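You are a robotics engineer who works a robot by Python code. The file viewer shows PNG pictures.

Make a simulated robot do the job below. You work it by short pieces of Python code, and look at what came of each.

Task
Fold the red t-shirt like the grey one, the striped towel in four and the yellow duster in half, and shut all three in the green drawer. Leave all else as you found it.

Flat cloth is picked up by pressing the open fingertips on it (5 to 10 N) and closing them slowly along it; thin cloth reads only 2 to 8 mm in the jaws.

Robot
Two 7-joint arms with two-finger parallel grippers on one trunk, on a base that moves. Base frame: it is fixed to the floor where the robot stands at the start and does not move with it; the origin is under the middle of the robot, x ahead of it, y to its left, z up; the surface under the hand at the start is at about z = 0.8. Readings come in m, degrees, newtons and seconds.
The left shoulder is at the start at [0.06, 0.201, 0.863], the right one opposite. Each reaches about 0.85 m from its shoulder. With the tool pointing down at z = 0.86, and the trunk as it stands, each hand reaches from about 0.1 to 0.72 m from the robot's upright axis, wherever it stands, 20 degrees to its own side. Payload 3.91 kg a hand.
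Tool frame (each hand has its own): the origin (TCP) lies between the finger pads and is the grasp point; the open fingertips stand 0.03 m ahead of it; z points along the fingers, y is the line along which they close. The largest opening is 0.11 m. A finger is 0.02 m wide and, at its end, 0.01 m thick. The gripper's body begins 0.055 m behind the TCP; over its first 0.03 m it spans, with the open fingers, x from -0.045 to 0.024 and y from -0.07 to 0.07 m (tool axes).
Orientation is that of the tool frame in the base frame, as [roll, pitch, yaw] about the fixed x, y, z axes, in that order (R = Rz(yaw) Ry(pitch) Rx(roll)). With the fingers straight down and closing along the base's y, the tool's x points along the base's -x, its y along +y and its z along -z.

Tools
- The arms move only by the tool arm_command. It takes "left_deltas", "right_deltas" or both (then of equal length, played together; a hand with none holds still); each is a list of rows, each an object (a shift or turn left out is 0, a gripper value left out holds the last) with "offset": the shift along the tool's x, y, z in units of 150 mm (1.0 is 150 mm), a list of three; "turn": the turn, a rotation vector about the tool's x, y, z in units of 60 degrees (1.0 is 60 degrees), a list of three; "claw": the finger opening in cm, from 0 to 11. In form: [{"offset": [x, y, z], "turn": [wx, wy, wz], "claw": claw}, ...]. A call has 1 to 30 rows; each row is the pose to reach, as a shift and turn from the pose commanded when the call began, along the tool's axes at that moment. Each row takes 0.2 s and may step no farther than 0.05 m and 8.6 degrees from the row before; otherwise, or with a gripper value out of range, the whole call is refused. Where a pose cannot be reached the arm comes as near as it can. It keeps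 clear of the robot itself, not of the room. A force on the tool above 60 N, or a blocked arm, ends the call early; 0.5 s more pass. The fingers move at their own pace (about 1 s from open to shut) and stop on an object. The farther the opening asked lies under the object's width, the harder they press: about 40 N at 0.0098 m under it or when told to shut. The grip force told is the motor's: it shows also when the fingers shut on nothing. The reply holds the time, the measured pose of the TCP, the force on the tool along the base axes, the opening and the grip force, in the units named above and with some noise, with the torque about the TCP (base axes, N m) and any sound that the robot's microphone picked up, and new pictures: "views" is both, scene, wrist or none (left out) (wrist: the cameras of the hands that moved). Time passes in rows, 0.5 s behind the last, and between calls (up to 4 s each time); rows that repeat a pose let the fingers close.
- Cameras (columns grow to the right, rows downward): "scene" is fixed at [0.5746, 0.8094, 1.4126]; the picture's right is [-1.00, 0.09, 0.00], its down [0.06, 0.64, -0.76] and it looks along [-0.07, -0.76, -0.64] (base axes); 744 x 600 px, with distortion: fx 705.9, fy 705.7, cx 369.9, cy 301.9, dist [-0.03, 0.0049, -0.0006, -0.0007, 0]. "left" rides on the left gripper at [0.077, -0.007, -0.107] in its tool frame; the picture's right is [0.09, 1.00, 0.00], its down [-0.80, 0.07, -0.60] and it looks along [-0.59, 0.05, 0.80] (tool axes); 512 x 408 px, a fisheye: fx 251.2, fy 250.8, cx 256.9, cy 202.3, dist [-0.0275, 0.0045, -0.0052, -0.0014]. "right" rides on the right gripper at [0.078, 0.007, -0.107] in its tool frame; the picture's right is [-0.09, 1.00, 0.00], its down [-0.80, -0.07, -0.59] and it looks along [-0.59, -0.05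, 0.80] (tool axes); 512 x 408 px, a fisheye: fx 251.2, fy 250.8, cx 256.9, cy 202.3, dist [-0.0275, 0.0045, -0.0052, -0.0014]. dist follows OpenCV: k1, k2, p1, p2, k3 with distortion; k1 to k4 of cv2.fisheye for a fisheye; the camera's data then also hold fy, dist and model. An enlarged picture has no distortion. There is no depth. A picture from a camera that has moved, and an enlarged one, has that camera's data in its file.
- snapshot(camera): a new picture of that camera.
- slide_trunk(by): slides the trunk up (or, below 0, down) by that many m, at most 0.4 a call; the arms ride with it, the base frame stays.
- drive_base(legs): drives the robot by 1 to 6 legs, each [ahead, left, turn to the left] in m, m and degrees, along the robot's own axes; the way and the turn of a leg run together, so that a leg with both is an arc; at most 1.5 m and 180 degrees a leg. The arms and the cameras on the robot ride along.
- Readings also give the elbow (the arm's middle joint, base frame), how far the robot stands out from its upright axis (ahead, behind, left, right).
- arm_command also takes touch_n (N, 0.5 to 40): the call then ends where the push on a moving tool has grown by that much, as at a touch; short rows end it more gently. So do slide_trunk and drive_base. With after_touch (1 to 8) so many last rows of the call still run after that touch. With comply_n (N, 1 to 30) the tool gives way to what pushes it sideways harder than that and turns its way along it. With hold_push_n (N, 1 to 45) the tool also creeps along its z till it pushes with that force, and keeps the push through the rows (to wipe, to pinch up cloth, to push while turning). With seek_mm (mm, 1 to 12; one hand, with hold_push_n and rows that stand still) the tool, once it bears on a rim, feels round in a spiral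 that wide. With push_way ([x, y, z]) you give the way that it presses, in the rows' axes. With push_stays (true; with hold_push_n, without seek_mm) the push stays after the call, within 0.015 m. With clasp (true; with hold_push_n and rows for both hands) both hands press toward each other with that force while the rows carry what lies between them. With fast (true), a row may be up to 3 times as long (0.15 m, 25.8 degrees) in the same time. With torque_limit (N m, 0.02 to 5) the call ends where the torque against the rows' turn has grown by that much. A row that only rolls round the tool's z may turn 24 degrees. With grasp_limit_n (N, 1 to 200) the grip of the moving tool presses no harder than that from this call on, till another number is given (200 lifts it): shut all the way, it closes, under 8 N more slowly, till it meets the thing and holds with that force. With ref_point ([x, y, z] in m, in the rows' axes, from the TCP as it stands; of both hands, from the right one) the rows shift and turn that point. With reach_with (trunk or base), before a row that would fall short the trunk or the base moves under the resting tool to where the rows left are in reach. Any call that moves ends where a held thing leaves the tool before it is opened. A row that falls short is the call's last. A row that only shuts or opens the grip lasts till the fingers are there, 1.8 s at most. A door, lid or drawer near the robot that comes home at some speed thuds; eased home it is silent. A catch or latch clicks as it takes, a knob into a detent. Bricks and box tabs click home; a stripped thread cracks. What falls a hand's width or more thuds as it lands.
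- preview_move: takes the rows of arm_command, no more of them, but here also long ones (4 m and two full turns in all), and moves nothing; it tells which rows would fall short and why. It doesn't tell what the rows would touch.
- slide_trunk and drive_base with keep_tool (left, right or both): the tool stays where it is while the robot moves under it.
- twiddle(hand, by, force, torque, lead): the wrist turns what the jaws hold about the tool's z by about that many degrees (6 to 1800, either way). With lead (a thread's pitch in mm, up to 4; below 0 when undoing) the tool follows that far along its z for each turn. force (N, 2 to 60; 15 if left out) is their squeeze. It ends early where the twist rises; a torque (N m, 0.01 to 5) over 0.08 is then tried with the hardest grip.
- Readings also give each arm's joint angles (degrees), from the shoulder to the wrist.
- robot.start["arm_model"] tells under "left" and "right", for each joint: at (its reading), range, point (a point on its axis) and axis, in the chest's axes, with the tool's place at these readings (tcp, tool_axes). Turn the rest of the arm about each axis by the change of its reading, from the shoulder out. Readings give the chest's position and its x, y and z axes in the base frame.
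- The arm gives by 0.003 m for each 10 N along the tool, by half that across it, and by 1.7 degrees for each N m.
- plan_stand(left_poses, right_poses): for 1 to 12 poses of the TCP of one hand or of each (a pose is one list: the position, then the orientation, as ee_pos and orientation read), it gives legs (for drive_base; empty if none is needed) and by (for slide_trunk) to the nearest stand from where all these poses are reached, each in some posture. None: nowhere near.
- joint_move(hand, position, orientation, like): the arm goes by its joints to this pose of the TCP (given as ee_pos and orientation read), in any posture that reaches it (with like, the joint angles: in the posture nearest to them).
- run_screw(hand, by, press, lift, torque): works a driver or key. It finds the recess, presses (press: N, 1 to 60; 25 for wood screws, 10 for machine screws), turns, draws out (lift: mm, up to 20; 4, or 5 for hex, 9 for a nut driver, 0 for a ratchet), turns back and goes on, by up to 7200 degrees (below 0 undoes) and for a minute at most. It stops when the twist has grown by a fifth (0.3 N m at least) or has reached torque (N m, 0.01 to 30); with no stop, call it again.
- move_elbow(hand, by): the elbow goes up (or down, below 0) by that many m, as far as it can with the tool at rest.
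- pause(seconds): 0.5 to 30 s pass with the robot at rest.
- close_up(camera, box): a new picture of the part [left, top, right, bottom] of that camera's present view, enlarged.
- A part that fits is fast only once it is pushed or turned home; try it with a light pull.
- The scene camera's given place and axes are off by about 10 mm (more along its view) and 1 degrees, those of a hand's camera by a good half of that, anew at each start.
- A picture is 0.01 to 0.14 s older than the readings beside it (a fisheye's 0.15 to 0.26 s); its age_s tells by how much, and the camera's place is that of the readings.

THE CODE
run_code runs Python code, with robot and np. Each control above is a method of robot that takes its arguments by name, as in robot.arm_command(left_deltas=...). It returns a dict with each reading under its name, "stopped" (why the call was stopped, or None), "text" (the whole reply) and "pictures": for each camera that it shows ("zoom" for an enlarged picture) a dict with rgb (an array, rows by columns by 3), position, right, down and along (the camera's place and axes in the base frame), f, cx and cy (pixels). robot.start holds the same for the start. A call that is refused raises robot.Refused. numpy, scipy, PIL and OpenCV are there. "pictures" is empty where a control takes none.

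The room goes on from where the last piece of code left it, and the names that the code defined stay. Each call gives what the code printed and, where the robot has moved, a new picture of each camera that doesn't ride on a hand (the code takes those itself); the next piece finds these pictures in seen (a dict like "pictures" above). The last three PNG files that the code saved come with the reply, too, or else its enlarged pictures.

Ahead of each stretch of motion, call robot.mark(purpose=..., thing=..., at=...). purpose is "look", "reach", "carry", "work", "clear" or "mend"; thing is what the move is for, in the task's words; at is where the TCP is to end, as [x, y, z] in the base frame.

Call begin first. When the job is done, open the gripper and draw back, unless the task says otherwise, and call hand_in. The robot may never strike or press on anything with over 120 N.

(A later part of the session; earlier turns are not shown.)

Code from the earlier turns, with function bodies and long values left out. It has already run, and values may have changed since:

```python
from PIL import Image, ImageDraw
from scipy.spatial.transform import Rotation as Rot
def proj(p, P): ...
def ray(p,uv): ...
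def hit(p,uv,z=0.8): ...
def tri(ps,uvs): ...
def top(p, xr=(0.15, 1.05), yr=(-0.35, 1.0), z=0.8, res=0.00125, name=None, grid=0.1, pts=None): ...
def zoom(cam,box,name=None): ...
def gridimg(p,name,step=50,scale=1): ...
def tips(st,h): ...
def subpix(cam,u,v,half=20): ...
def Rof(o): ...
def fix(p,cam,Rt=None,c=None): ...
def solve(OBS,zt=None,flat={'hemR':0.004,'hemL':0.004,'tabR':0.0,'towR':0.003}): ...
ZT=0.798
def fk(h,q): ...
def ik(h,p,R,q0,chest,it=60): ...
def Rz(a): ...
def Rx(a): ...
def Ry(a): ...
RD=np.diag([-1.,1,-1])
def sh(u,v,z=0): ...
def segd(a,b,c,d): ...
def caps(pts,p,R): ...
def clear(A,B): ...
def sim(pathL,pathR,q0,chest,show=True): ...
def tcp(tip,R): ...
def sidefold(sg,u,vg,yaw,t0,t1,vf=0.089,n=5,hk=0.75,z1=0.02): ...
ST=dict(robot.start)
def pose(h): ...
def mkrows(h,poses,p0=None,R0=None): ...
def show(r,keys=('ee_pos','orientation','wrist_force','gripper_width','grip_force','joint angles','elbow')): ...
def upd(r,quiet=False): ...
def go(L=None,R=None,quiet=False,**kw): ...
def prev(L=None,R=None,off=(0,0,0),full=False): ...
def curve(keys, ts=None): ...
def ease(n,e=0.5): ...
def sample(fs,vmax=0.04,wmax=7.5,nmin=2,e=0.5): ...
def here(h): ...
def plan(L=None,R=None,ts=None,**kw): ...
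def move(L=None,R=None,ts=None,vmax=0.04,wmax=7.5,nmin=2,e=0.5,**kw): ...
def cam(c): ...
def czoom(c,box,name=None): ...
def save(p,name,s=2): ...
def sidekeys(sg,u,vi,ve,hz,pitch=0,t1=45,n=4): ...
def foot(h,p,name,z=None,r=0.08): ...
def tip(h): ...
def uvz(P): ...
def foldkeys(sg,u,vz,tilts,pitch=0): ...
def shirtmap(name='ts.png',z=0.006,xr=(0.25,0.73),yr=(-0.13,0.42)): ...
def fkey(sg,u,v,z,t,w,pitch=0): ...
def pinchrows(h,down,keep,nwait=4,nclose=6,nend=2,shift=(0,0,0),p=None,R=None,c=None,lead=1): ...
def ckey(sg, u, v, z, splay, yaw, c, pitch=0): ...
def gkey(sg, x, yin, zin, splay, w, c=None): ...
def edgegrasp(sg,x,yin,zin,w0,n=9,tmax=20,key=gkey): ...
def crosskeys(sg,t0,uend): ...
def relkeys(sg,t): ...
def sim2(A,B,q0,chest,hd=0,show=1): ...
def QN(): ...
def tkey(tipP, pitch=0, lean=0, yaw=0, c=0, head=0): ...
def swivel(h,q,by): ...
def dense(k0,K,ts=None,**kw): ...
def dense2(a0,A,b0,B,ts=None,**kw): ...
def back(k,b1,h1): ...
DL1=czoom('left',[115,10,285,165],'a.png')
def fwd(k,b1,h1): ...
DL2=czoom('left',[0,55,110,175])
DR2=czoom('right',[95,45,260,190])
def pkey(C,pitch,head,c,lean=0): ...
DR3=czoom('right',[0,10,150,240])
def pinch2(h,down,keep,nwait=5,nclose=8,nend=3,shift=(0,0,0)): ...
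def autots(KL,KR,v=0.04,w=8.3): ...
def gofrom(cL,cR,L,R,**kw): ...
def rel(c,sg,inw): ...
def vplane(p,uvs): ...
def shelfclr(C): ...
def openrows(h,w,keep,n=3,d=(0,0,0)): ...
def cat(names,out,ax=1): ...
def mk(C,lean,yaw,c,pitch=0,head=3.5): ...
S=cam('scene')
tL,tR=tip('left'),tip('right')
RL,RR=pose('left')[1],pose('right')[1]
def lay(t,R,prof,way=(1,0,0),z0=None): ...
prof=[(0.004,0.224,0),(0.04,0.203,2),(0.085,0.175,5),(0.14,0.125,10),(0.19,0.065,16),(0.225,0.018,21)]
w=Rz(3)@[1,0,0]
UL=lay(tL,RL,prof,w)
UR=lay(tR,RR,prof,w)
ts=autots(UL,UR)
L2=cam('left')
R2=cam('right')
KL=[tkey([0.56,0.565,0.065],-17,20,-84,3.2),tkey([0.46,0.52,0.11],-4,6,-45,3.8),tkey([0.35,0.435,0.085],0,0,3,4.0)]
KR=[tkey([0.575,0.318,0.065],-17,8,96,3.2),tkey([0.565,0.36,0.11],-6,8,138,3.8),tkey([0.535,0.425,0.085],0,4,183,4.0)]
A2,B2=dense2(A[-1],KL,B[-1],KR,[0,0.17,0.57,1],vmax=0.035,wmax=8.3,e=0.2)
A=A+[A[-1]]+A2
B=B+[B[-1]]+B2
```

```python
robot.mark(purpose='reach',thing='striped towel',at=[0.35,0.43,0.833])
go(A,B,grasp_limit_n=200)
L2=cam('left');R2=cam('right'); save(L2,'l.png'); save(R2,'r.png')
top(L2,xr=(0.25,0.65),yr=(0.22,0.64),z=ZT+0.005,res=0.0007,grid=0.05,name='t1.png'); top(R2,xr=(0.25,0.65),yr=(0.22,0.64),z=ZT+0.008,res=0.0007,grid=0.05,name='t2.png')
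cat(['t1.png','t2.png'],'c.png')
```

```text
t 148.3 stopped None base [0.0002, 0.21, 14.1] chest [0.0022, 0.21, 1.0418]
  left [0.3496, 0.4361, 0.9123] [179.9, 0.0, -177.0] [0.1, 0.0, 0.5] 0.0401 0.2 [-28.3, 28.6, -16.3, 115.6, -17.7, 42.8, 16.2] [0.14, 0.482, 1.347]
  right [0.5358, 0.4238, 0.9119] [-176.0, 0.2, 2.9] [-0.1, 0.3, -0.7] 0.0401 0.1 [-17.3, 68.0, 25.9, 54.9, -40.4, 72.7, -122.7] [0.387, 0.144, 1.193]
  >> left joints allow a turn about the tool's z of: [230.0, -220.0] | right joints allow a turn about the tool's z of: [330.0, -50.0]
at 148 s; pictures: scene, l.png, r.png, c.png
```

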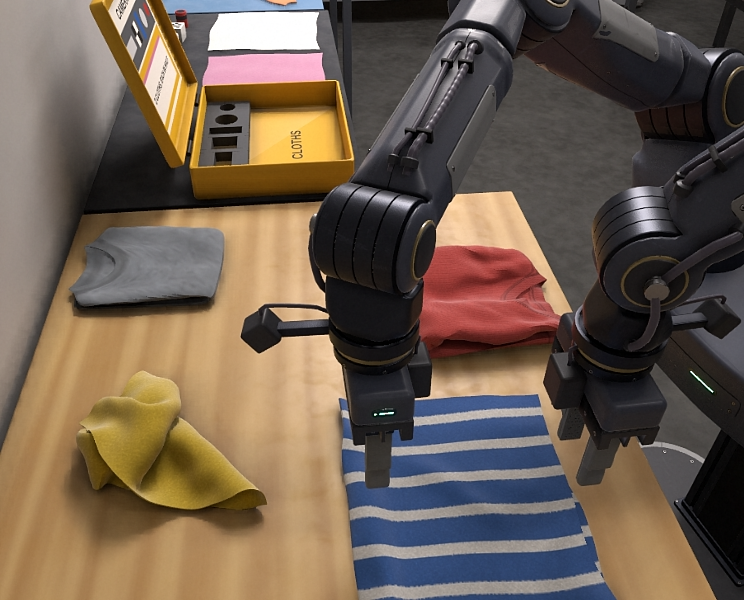

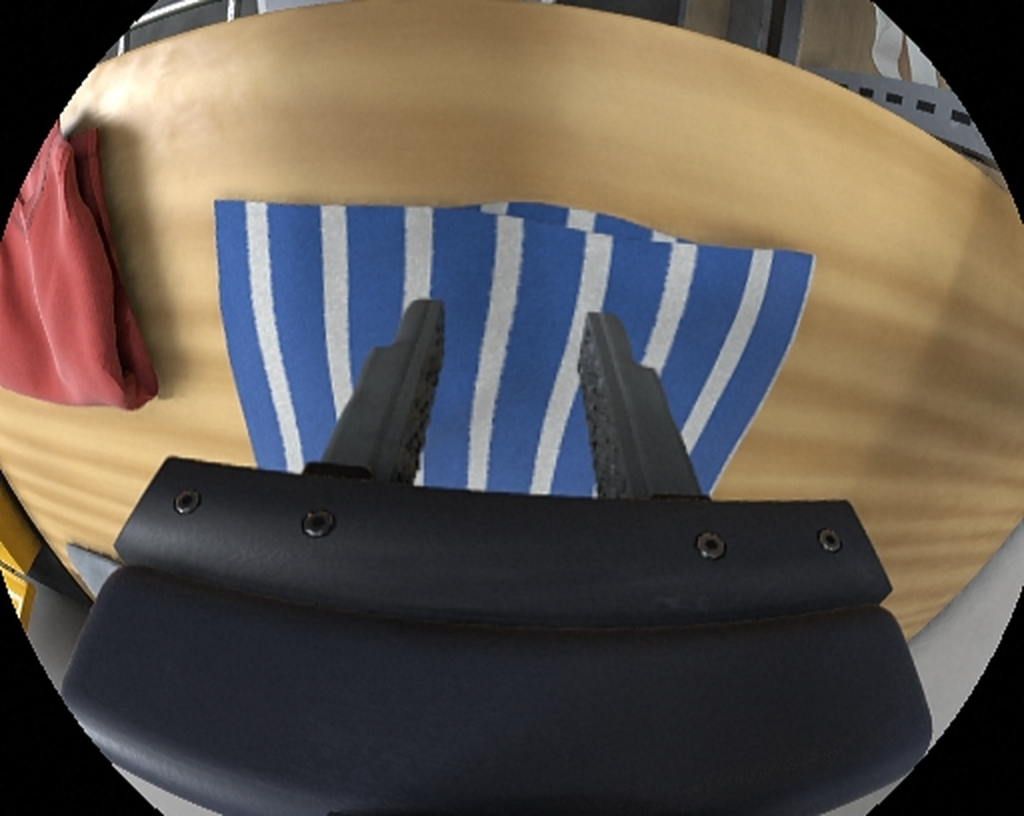

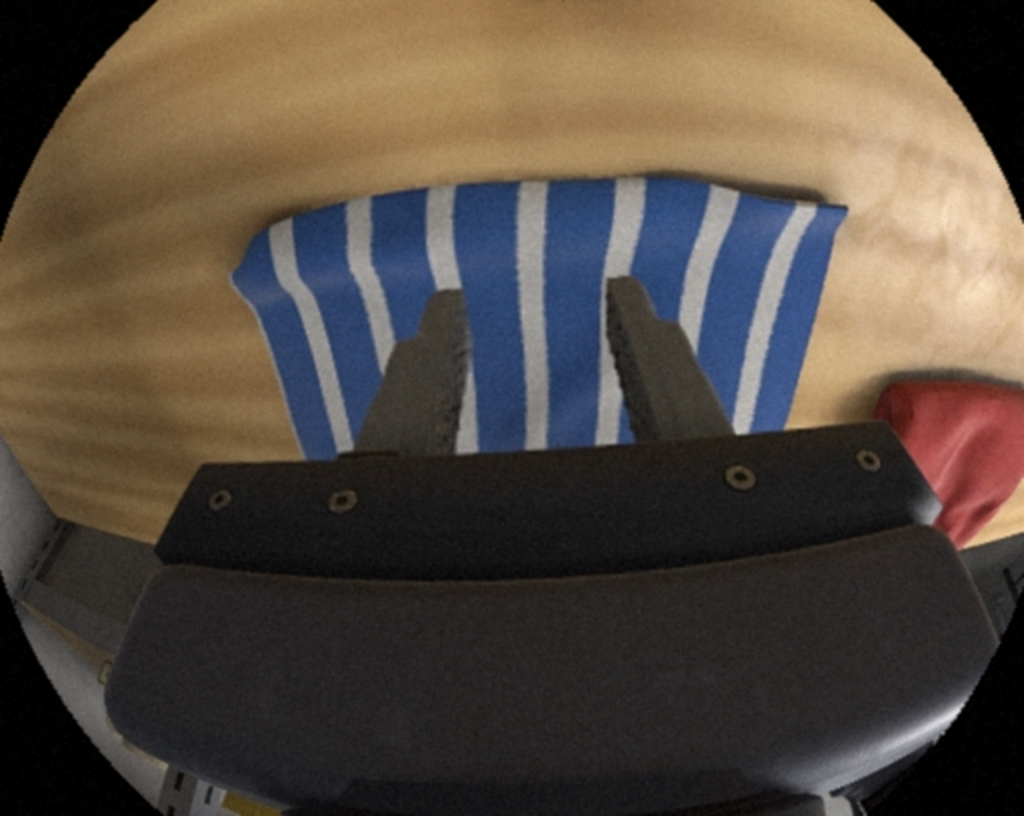

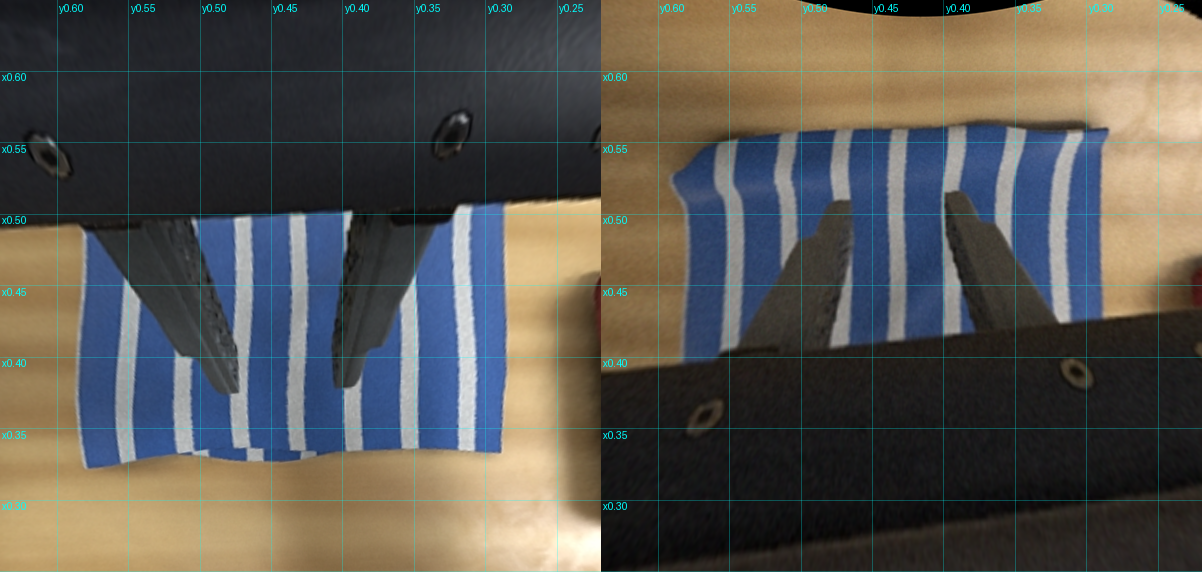

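```python
KL=[tkey([0.356,0.435,0.015],0,0,0.5,4.2)]; KR=[tkey([0.535,0.435,0.018],0,0,180.5,4.2)]
A,B=plan(KL,KR,vmax=0.025); print(prev(A,B)); move(KL,KR,vmax=0.025)
go(pinch2('left',0.010,0),pinch2('right',0.013,0),hold_push_n=7)
czoom('left',[170,60,350,200],'a.png'); czoom('right',[180,50,360,190],'b.png'); cat(['a.png','b.png'],'c.png')
```

```text
every row is in reach
t 149.6 stopped None base [0.0002, 0.2099, 14.1] chest [0.0022, 0.21, 1.0418]
  left [0.3555, 0.4344, 0.8432] [-179.9, 0.1, -179.7] [0.2, -0.3, 0.8] 0.0401 0.1 [-24.3, 39.5, -16.0, 116.2, -18.9, 30.6, 14.4] [0.198, 0.473, 1.317]
  right [0.5347, 0.4342, 0.8465] [179.8, -0.3, 0.6] [0.2, 0.1, -0.2] 0.0401 0.0 [-19.4, 76.1, 22.2, 51.0, -42.6, 70.6, -119.2] [0.389, 0.175, 1.156]
  >> left joints allow a turn about the tool's z of: [220.0, -230.0] | right joints allow a turn about the tool's z of: [320.0, -60.0]
t 154.5 stopped None base [0.0002, 0.21, 14.1] chest [0.0016, 0.2099, 1.0419]
  left [0.3567, 0.4347, 0.8324] [-179.7, 0.1, -179.7] [-0.2, -0.9, 10.0] 0.0021 40.3 [-23.5, 41.4, -15.9, 115.9, -18.9, 28.9, 14.2] [0.207, 0.472, 1.311]
  right [0.5348, 0.4354, 0.8321] [-180.0, -0.4, 0.5] [0.2, 1.1, 6.5] 0.0021 35.7 [-19.2, 77.6, 21.8, 50.6, -42.9, 69.3, -119.2] [0.391, 0.179, 1.148]
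  >> left joints allow a turn about the tool's z of: [220.0, -230.0] | right joints allow a turn about the tool's z of: [320.0, -60.0]
at 155 s; pictures: scene, c.png
```

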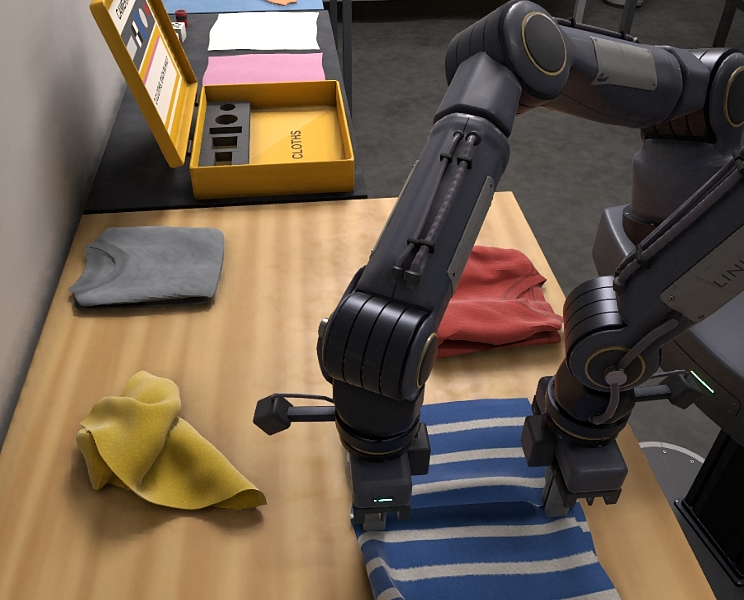

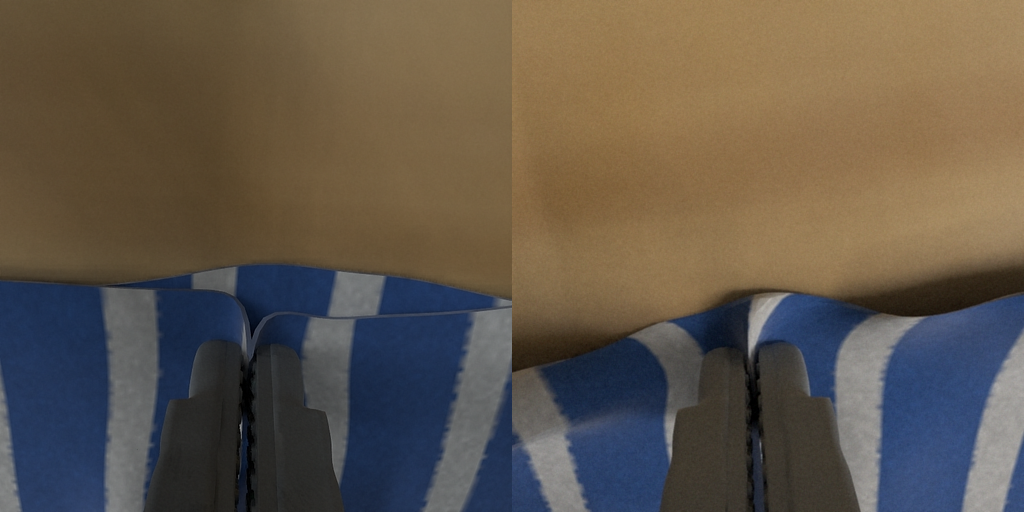

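```python
robot.mark(purpose='mend',thing='striped towel',at=[0.338,0.435,0.833])
pL,RL=pose('left'); pR,RR=pose('right')
A=[(pL+[0.001,0,0.005],RL,0),(pL+[0.006,0,0.006],RL,0),(pL+[0.011,0,0.006],RL,0),(pL+[0.011,0,0.006],RL,1.5),(pL+[0.011,0,0.008],RL,3.0),(pL+[0.010,0,0.012],RL,4.4)]
B=[(pR+[0.001,0,0.005],RR,0),(pR+[0.004,0,0.006],RR,0),(pR+[0.007,0,0.006],RR,0),(pR+[0.007,0,0.006],RR,1.5),(pR+[0.007,0,0.008],RR,3.0),(pR+[0.009,0,0.012],RR,4.4)]
A+=[tkey([0.355,0.435,0.02],6,0,0.5,4.6),tkey([0.345,0.435,0.02],12,0,0.5,4.6)]
B+=[tkey([0.549,0.435,0.022],0,0,180.5,4.6),tkey([0.553,0.435,0.022],0,0,180.5,4.6)]
print(prev(A,B)); go(A,B)
L2=cam('left');R2=cam('right'); foot('left',L2,'a.png',z=ZT+0.004,r=0.06);foot('right',R2,'b.png',z=ZT+0.008,r=0.06); cat(['a.png','b.png'],'c.png')
czoom('left',[170,60,350,200],'a.png'); czoom('right',[180,50,360,190],'b.png'); cat(['a.png','b.png'],'d.png')
```

```text
every row is in reach
t 161.4 stopped None base [0.0002, 0.21, 14.1] chest [0.0021, 0.2101, 1.0418]
  left [0.3383, 0.4352, 0.8451] [-179.9, 12.1, -179.4] [0.2, -0.4, 0.7] 0.0464 0.0 [-32.2, 36.2, -25.1, 128.3, -24.8, 10.9, 21.1] [0.175, 0.454, 1.335]
  right [0.5533, 0.4339, 0.8471] [179.6, -0.1, 0.6] [0.8, 0.0, 0.1] 0.0462 0.1 [-19.3, 78.5, 22.1, 44.5, -42.1, 73.6, -122.8] [0.391, 0.182, 1.143]
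  >> left joints allow a turn about the tool's z of: [240.0, -240.0] | right joints allow a turn about the tool's z of: [320.0, -50.0]
at 161 s; pictures: scene, c.png, d.png
```

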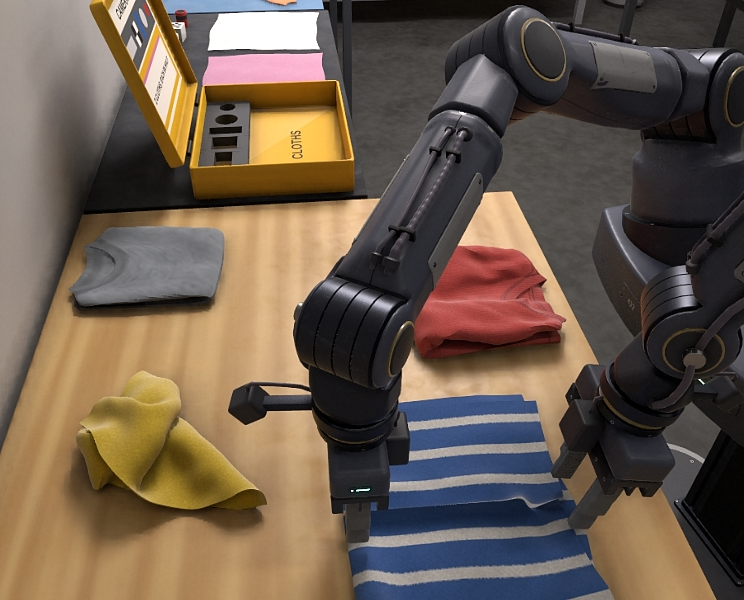

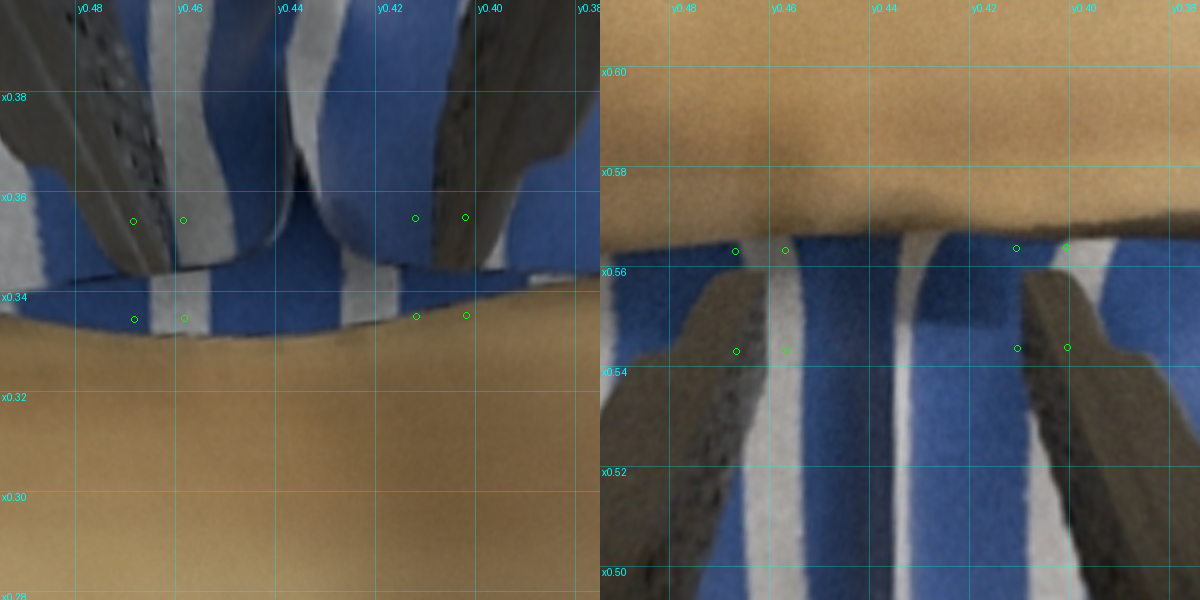

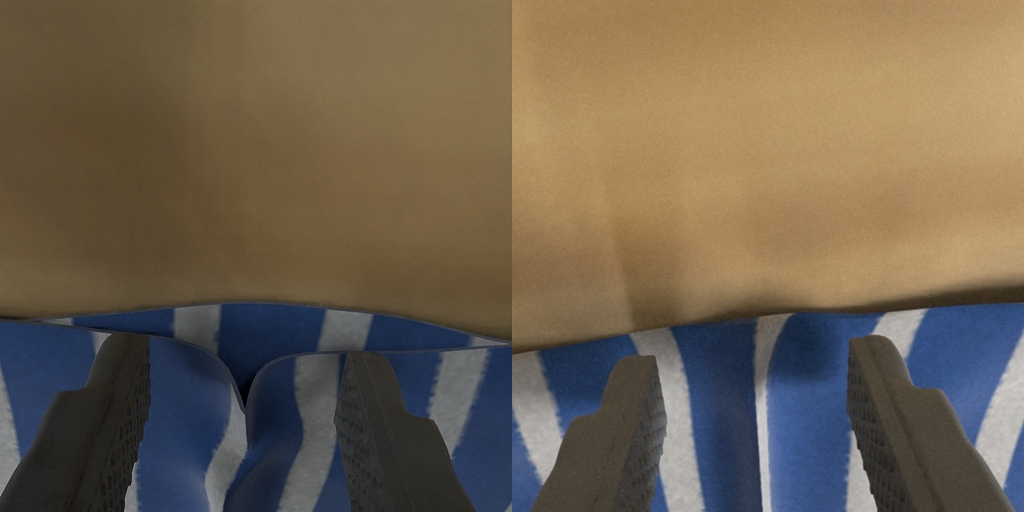

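```python
kL=pkey([0.3365,0.435,0.0035],15,3,4.0); kL0=pkey([0.3365,0.435,0.009],15,3,4.2)
kR=tkey([0.5565,0.434,0.004],0,0,181,4.4); kR0=tkey([0.5565,0.434,0.011],0,0,181,4.4)
def closing(k,n=8,nend=3,keep=0):
    return [(k[0]+keep*k[1][:,1]*min(k[2]*i/n,k[2]-0.4)/200,k[1],k[2]*(1-i/n)) for i in list(range(1,n+1))+[n]*nend]
A=[kL0]+[kL]*5+closing(kL); B=[kR0]+[kR]*5+closing(kR)
go(A,B,hold_push_n=7)
czoom('left',[190,80,330,190],'a.png'); czoom('right',[200,70,340,180],'b.png'); cat(['a.png','b.png'],'d.png'); czoom('scene',[500,450,624,550],'a.png');
```

```text
t 167.0 stopped None base [0.0002, 0.21, 14.1] chest [0.0014, 0.2097, 1.0418]
  left [0.3401, 0.4345, 0.8331] [179.8, 15.0, -176.9] [1.5, -0.2, 8.5] 0.0029 40.0 [-36.0, 40.3, -29.8, 129.8, -24.0, 3.3, 24.5] [0.188, 0.431, 1.328]
  right [0.556, 0.4346, 0.833] [-179.8, 0.5, 0.8] [-1.4, 0.3, 7.0] 0.0084 39.7 [-18.7, 80.4, 22.1, 43.0, -41.7, 72.8, -124.1] [0.3939, 0.184, 1.132]
  >> left joints allow a turn about the tool's z of: [250.0, -250.0] | right joints allow a turn about the tool's z of: [320.0, -50.0]
at 167 s; pictures: scene, d.png, a.png
```

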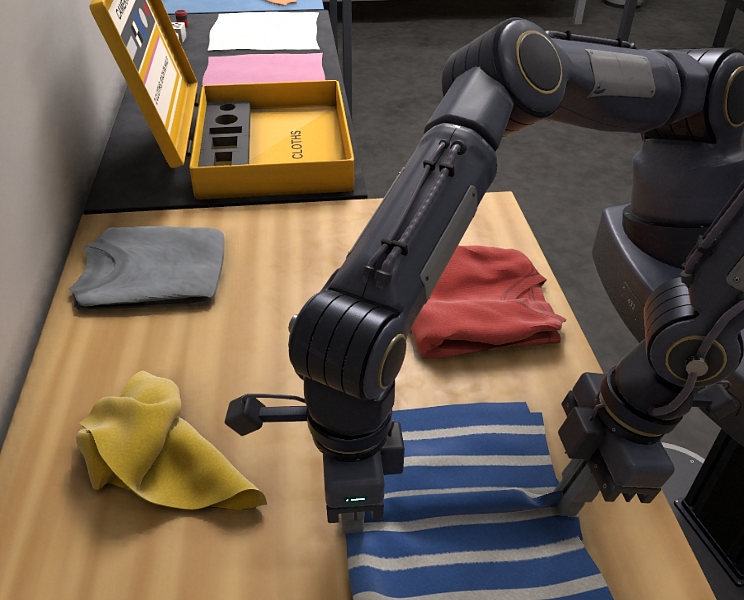

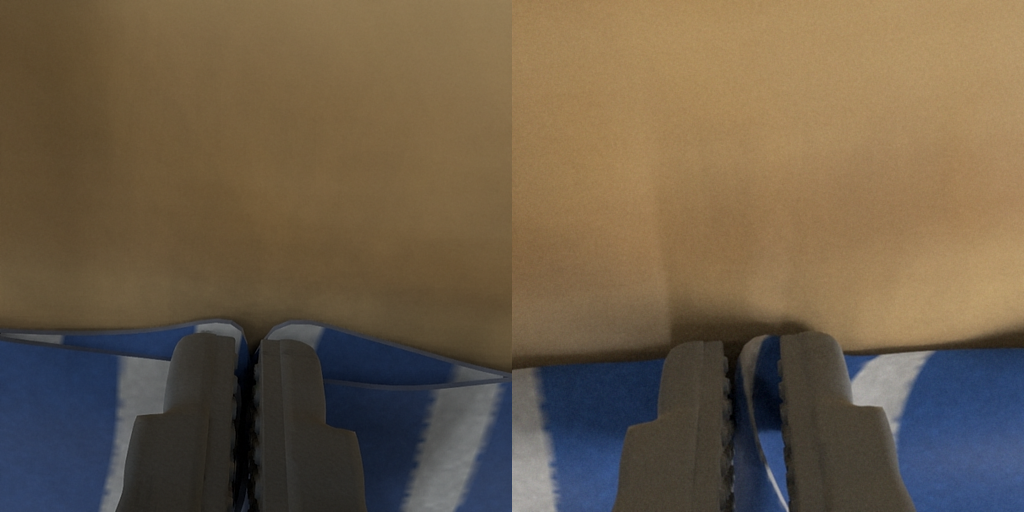

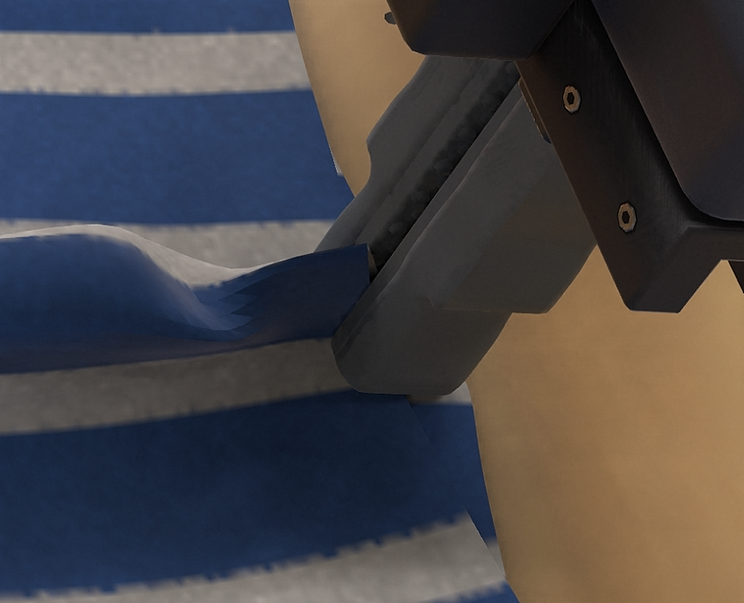

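```python
A=[pkey([0.3375,0.4345,0.0045],15,3,0),pkey([0.3375,0.4345,0.0045],15,3,1.7),pkey([0.3375,0.4345,0.0045],15,3,1.7),
   pkey([0.343,0.4345,0.005],9,2,1.7),pkey([0.349,0.4345,0.0055],3,1,1.7),pkey([0.350,0.4345,0.0055],1,1,1.7),pkey([0.350,0.4345,0.0055],1,1,0.9),pkey([0.350,0.4345,0.0055],1,1,0),pkey([0.350,0.4345,0.0055],1,1,0)]
go(L=A)
czoom('left',[190,80,330,190],'b.png'); czoom('scene',[500,450,624,550],'a.png');
```

```text
t 170.5 stopped None base [0.0002, 0.2099, 14.1] chest [0.0016, 0.2097, 1.0419]
  left [0.3583, 0.4343, 0.8326] [-180.0, 0.7, -178.9] [0.2, -1.0, 5.8] 0.0032 40.6 [-23.1, 41.3, -15.2, 115.9, -20.6, 28.6, 16.7] [0.207, 0.474, 1.311]
  right [0.5562, 0.4346, 0.833] [-179.9, 0.4, 0.8] [-0.3, -0.4, 7.5] 0.0084 40.0 [-18.8, 80.4, 22.0, 43.0, -41.8, 72.8, -124.0] [0.393, 0.1841, 1.132]
  >> left joints allow a turn about the tool's z of: [230.0, -230.0]
at 171 s; pictures: scene, b.png, a.png
```

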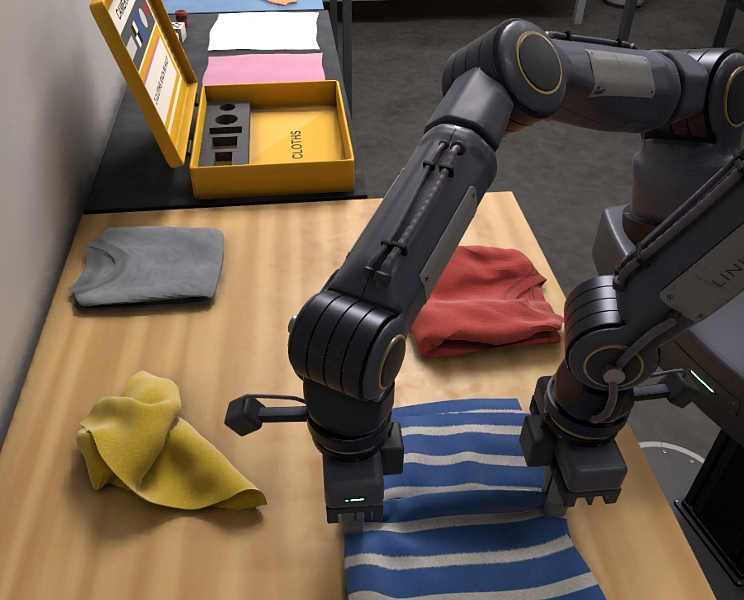

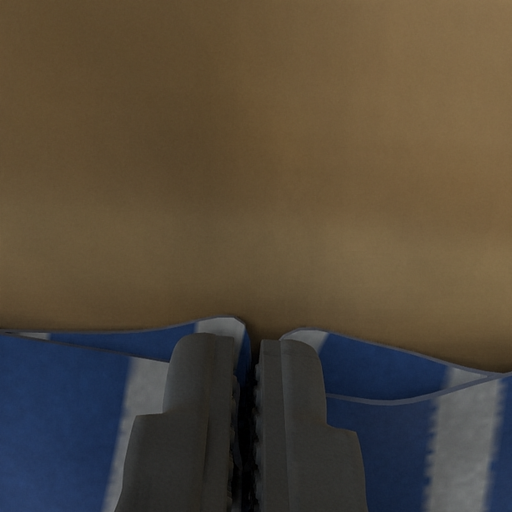

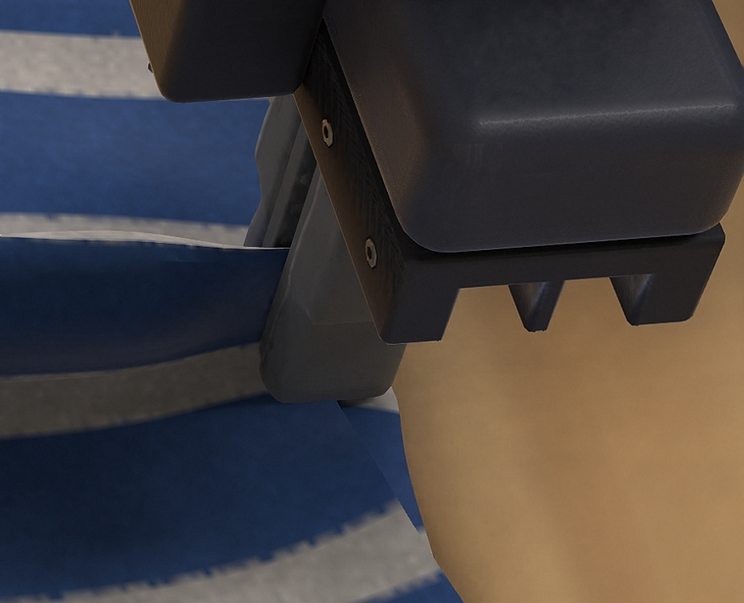

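```python
def cmdpose(h):
    p,R=pose(h); F=np.array(ST[h+'_wrist_force'])
    if np.linalg.norm(F)>2.5:
        f=R.T@F; p=p-R@(f*np.array([0.00015,0.00015,0.0003]))
    return p,R
def mkrows(h,poses,p0=None,R0=None):
    if p0 is None: p0,R0=cmdpose(h)
    out=[]
    for q in poses:
        r={'offset':(R0.T@(np.array(q[0])-p0)/0.15).tolist(),'turn':(np.degrees(Rot.from_matrix(R0.T@q[1]).as_rotvec())/60).tolist()}
        if len(q)>2 and q[2] is not None: r['claw']=float(np.clip(q[2],0,11))
        out.append(r)
    return out
def pair(c,z,ang,sep,yl=0.5,yr=180.5,tilt=0):
    # ang: turn of the line (left hand -> right hand, at first +x) about z
    d=Rz(ang)@[sep/2,0,0]; c=np.array([c[0],c[1],ZT+z]); T=Rot.from_rotvec(Rz(ang)@[np.radians(tilt),0,0]).as_matrix()
    Rl=T@Rz(ang+yl)@RD; Rr=T@Rz(ang+yr)@RD
    return (tcp(c-d,Rl),Rl,0),(tcp(c+d,Rr),Rr,0)
P=[pair((0.455,0.4345),0.06,0,0.204),pair((0.455,0.432),0.14,-8,0.207),pair((0.452,0.415),0.162,-36,0.207),pair((0.445,0.39),0.162,-64,0.207),pair((0.44,0.372),0.158,-88,0.207)]
UL=[p[0] for p in P]; UR=[p[1] for p in P]
ts=autots(UL,UR,0.03,7); A,B=plan(UL,UR,ts,vmax=0.03,wmax=7.5,e=0.4); print(len(A),prev(A,B)); sim2(A,B,QN(),ST['chest position'],14.1,show=6)
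print(min(np.linalg.norm(a[0]-b[0]) for a,b in zip(A,B)),max(np.linalg.norm(a[0]-b[0]) for a,b in zip(A,B)))
```

```text
20 every row is in reach
L [-23  39 -15 116 -20  31  16] 0.0 [0.2  0.48 1.32] R [ -19   79   22   43  -41   74 -124] 0.0 [0.39 0.18 1.14] clr 0.068 (1, 1) shelf 0.143
L [-24  21 -10 111 -19  55   1] 0.0 [0.1  0.5  1.36] R [ -21   67   23   43  -38   86 -114] 0.0 [0.38 0.16 1.2 ] clr 0.084 (1, 1) shelf 0.115
L [-15  23  -4 102 -21  61 -43] 0.0 [0.11 0.52 1.35] R [-16  47  17  73 -31  74 -73] 0.0 [0.34 0.07 1.28] clr 0.103 (1, 1) shelf 0.098
L [-11  30   3  93 -23  64 -73] 0.0 [0.15 0.53 1.33] R [-19  35  11  93 -27  65 -40] 0.0 [0.29 0.04 1.32] clr 0.103 (1, 1) shelf 0.092
L [-10  31   4  91 -24  65 -77] 0.0 [0.16 0.53 1.32] R [-19  34  10  95 -26  64 -36] 0.0 [0.29 0.03 1.33] clr 0.103 (1, 1) shelf 0.092
  worst arm-arm 0.067 shelf 0.092 ik 0.000
0.20023791578077332 0.20740892342963674
at 171 s; pictures: scene
```

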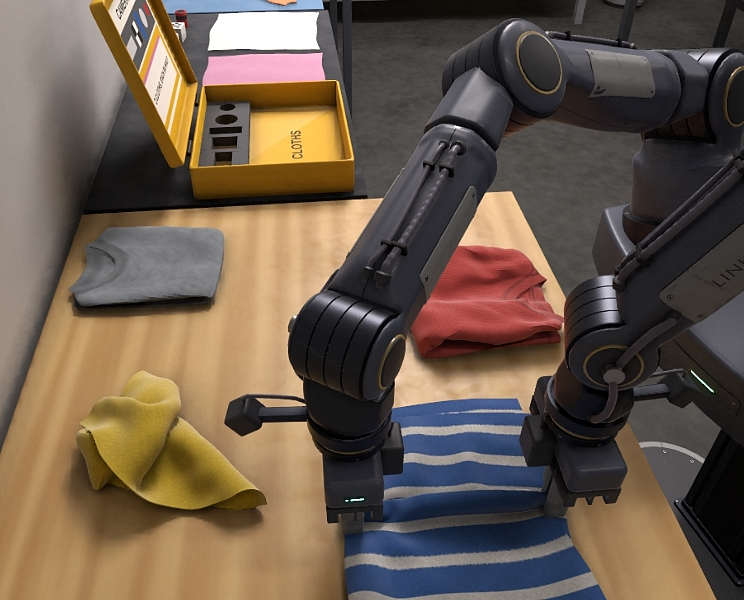

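```python
robot.mark(purpose='work',thing='striped towel',at=UL[-1][0].tolist())
move(UL,UR,ts,vmax=0.03,wmax=7.5,e=0.4)
czoom('left',[150,20,370,200],'a.png'); czoom('right',[160,10,380,190],'b.png'); cat(['a.png','b.png'],'d.png'); czoom('scene',[370,300,650,600],'a.png');
```

```text
t 175.0 stopped None base [0.0002, 0.21, 14.1] chest [0.002, 0.2097, 1.0418]
  left [0.4368, 0.4746, 0.9865] [179.9, 0.0, 92.4] [0.0, -1.4, 0.6] 0.0034 40.5 [-10.2, 30.8, 4.1, 91.4, -24.0, 64.7, -76.2] [0.157, 0.529, 1.325]
  right [0.4433, 0.2677, 0.9847] [-179.8, 0.2, -87.3] [0.1, 0.8, -0.2] 0.0027 39.7 [-20.3, 33.1, 8.7, 95.9, -25.2, 63.1, -36.7] [0.284, 0.035, 1.33]
  >> left joints allow a turn about the tool's z of: [110.0, -310.0] | right joints allow a turn about the tool's z of: [280.0, -150.0]
at 177 s; pictures: scene, d.png, a.png
```

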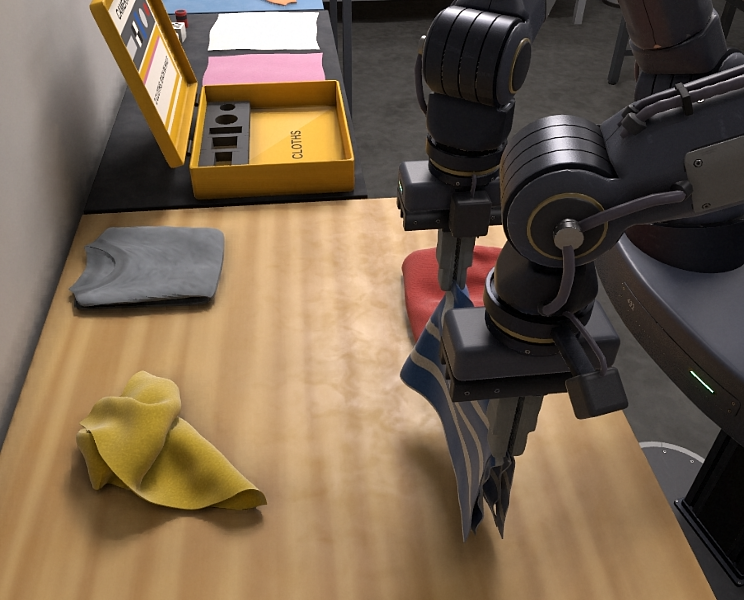

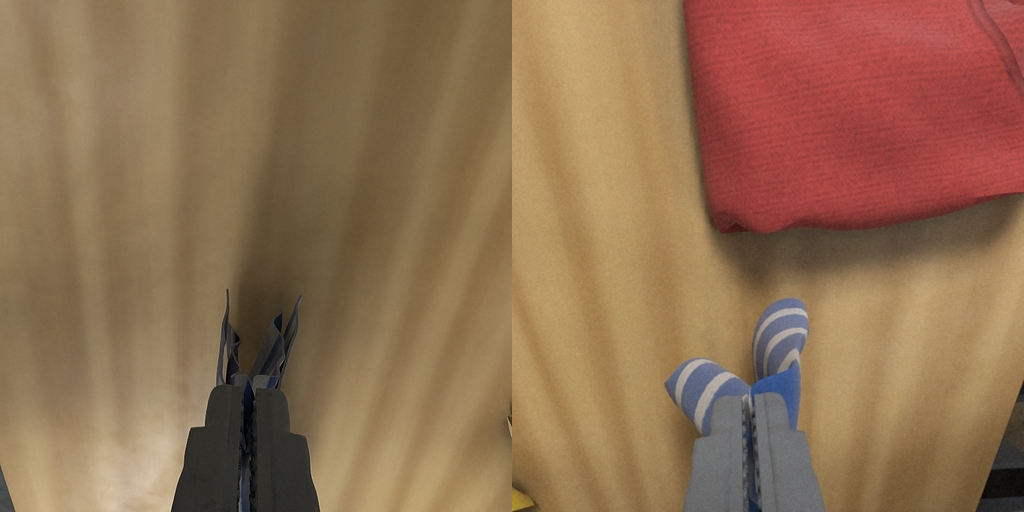

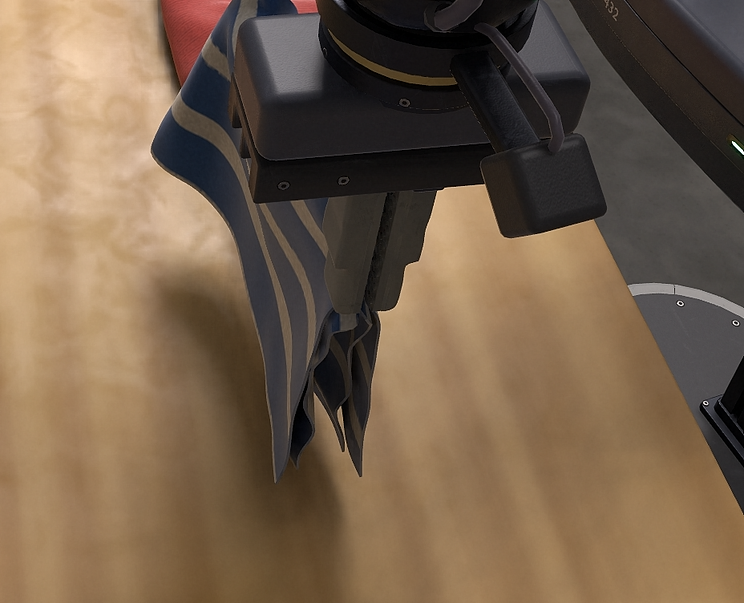

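```python
prof=[(0.472,0.148,0),(0.455,0.134,0),(0.415,0.122,2),(0.372,0.098,4),(0.328,0.06,8),(0.293,0.02,12)]
P=[pair((x,0.372-0.035*(x-0.44)),z,-88,0.207,tilt=t) for x,z,t in prof]
print(P[-1][0][1][:,2],P[-1][1][1][:,2])
UL=[p[0] for p in P]; UR=[p[1] for p in P]
ts=autots(UL,UR,0.03,7); A,B=plan(UL,UR,ts,vmax=0.02,e=0.3); print(len(A),prev(A,B)); sim2(A,B,QN(),ST['chest position'],14.1,show=50);
```

```text
[ 0.20778504  0.00725601 -0.9781476 ] [ 0.20778504  0.00725601 -0.9781476 ]
16 every row is in reach
L [-10  34   4  87 -24  66 -77] 0.0 [0.18 0.53 1.32] R [-19  35   8  92 -25  64 -39] 0.0 [0.3  0.04 1.32] clr 0.104 (1, 1) shelf 0.093
L [-19  27 -21 137 -57   9 -48] 0.0 [0.14 0.51 1.34] R [-52  44  -8 129 -51  24  15] 0.0 [0.23 0.15 1.33] clr 0.103 (1, 1) shelf 0.101
  worst arm-arm 0.103 shelf 0.083 ik 0.000
at 177 s; pictures: scene
```

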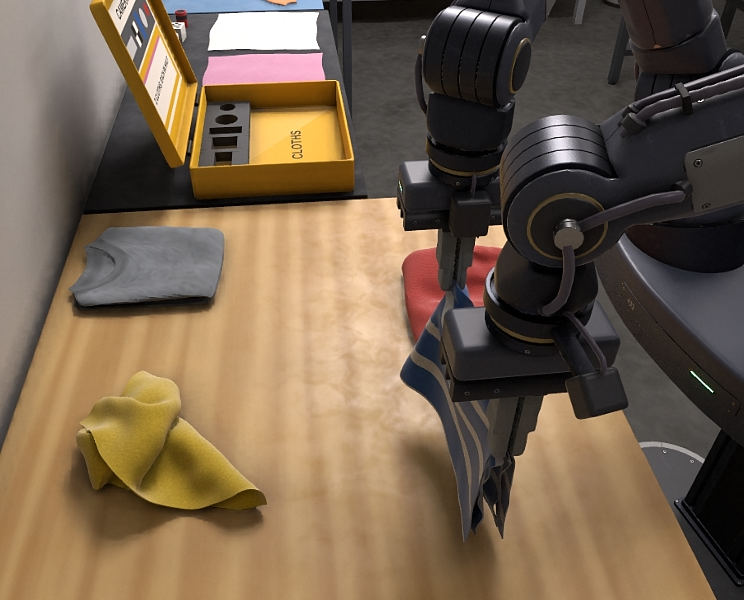

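```python
prof=[(0.474,0.148,0),(0.458,0.134,0),(0.418,0.122,1),(0.375,0.098,2),(0.331,0.06,4),(0.296,0.019,7)]
P=[pair((x,0.372-0.035*(x-0.44)),z,-88,0.207,tilt=t) for x,z,t in prof]
UL=[p[0] for p in P]; UR=[p[1] for p in P]; ts=autots(UL,UR,0.03,7)
robot.mark(purpose='work',thing='striped towel',at=UL[-1][0].tolist())
move(UL,UR,ts,vmax=0.02,e=0.3)
L2=cam('left');R2=cam('right'); save(L2,'l.png'); save(R2,'r.png'); czoom('scene',[420,340,690,600],'a.png');
```

```text
t 180.8 stopped None base [0.0002, 0.21, 14.1] chest [0.0013, 0.2099, 1.0418]
  left [0.2882, 0.481, 0.8465] [173.1, -0.1, 92.5] [0.3, -1.8, 0.3] 0.0034 40.1 [-11.1, 27.6, -11.1, 133.0, -47.0, 18.9, -56.6] [0.14, 0.528, 1.334]
  right [0.296, 0.2728, 0.8465] [-173.2, 0.2, -87.4] [0.7, 1.8, 0.6] 0.0027 39.5 [-44.0, 42.9, -3.8, 126.8, -44.2, 26.1, 3.7] [0.252, 0.131, 1.33]
  >> left joints allow a turn about the tool's z of: [130.0, -340.0] | right joints allow a turn about the tool's z of: [260.0, -200.0]
at 181 s; pictures: scene, l.png, r.png, a.png
```

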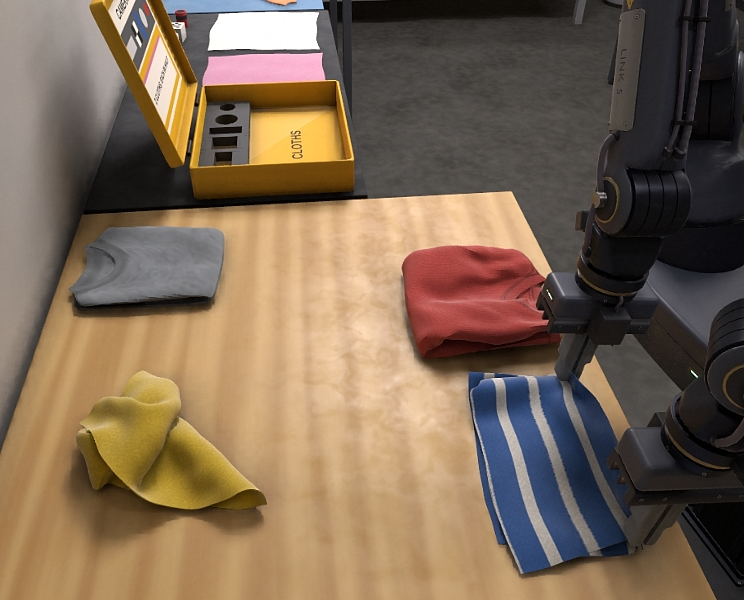

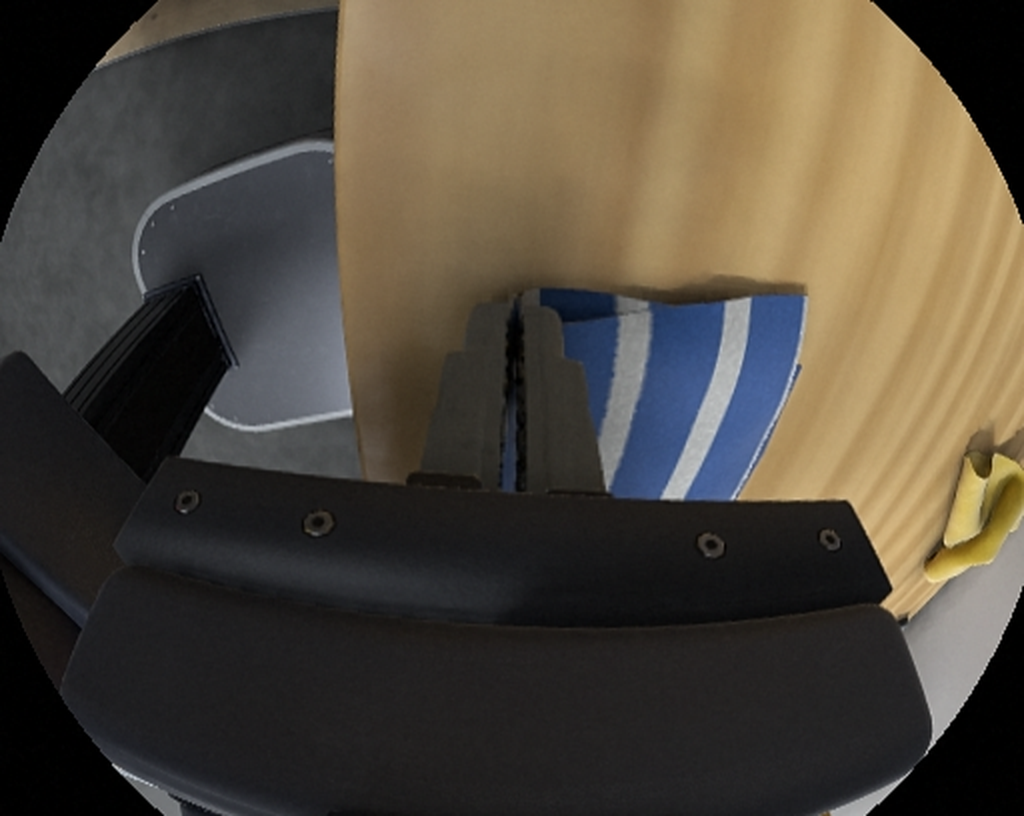

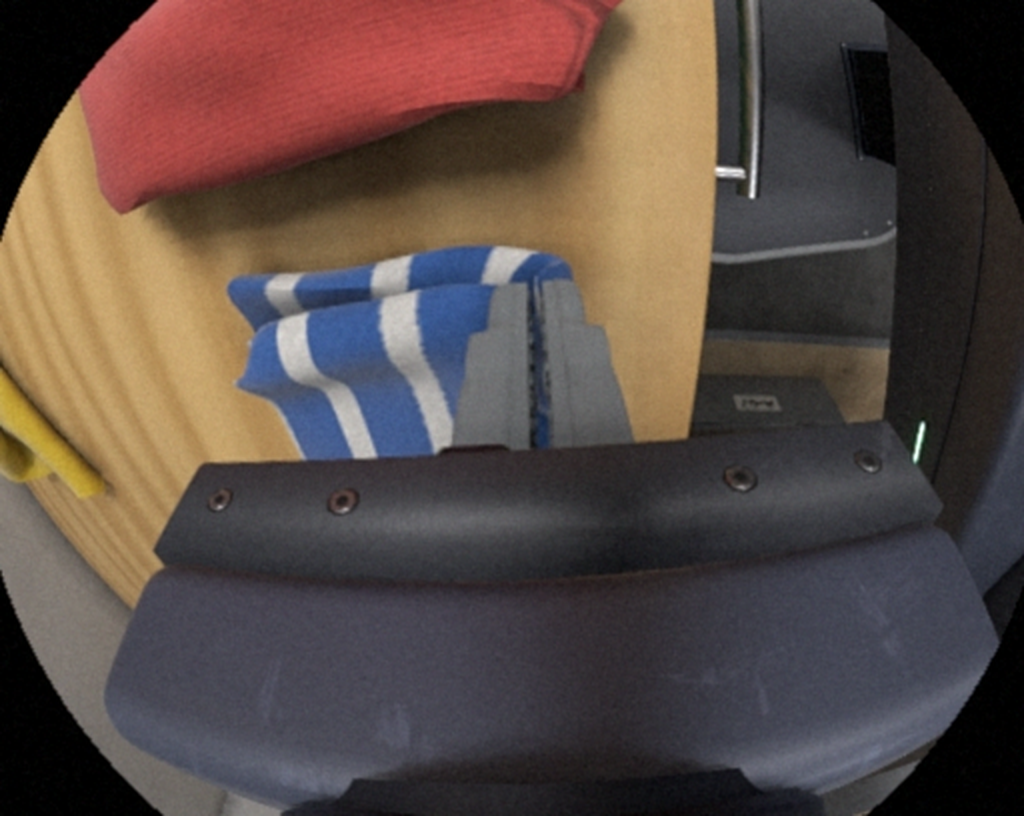

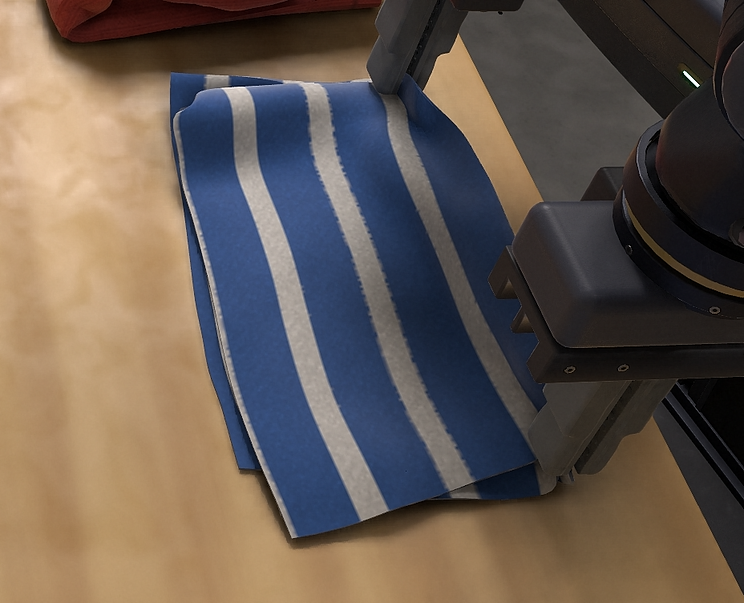

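```python
Zd=czoom('scene',[60,355,280,525]); gridimg(Zd,'a.png',50,1.5)
ims=[np.clip(p['rgb']*1.25,0,255).astype(np.uint8) for p in(DL2,DR2,DR3,DL1)]
I=np.vstack([np.hstack(ims[:2]),np.hstack(ims[2:])]); Image.fromarray(I).save('b.png')
```

```text
at 181 s; pictures: a.png, b.png
```

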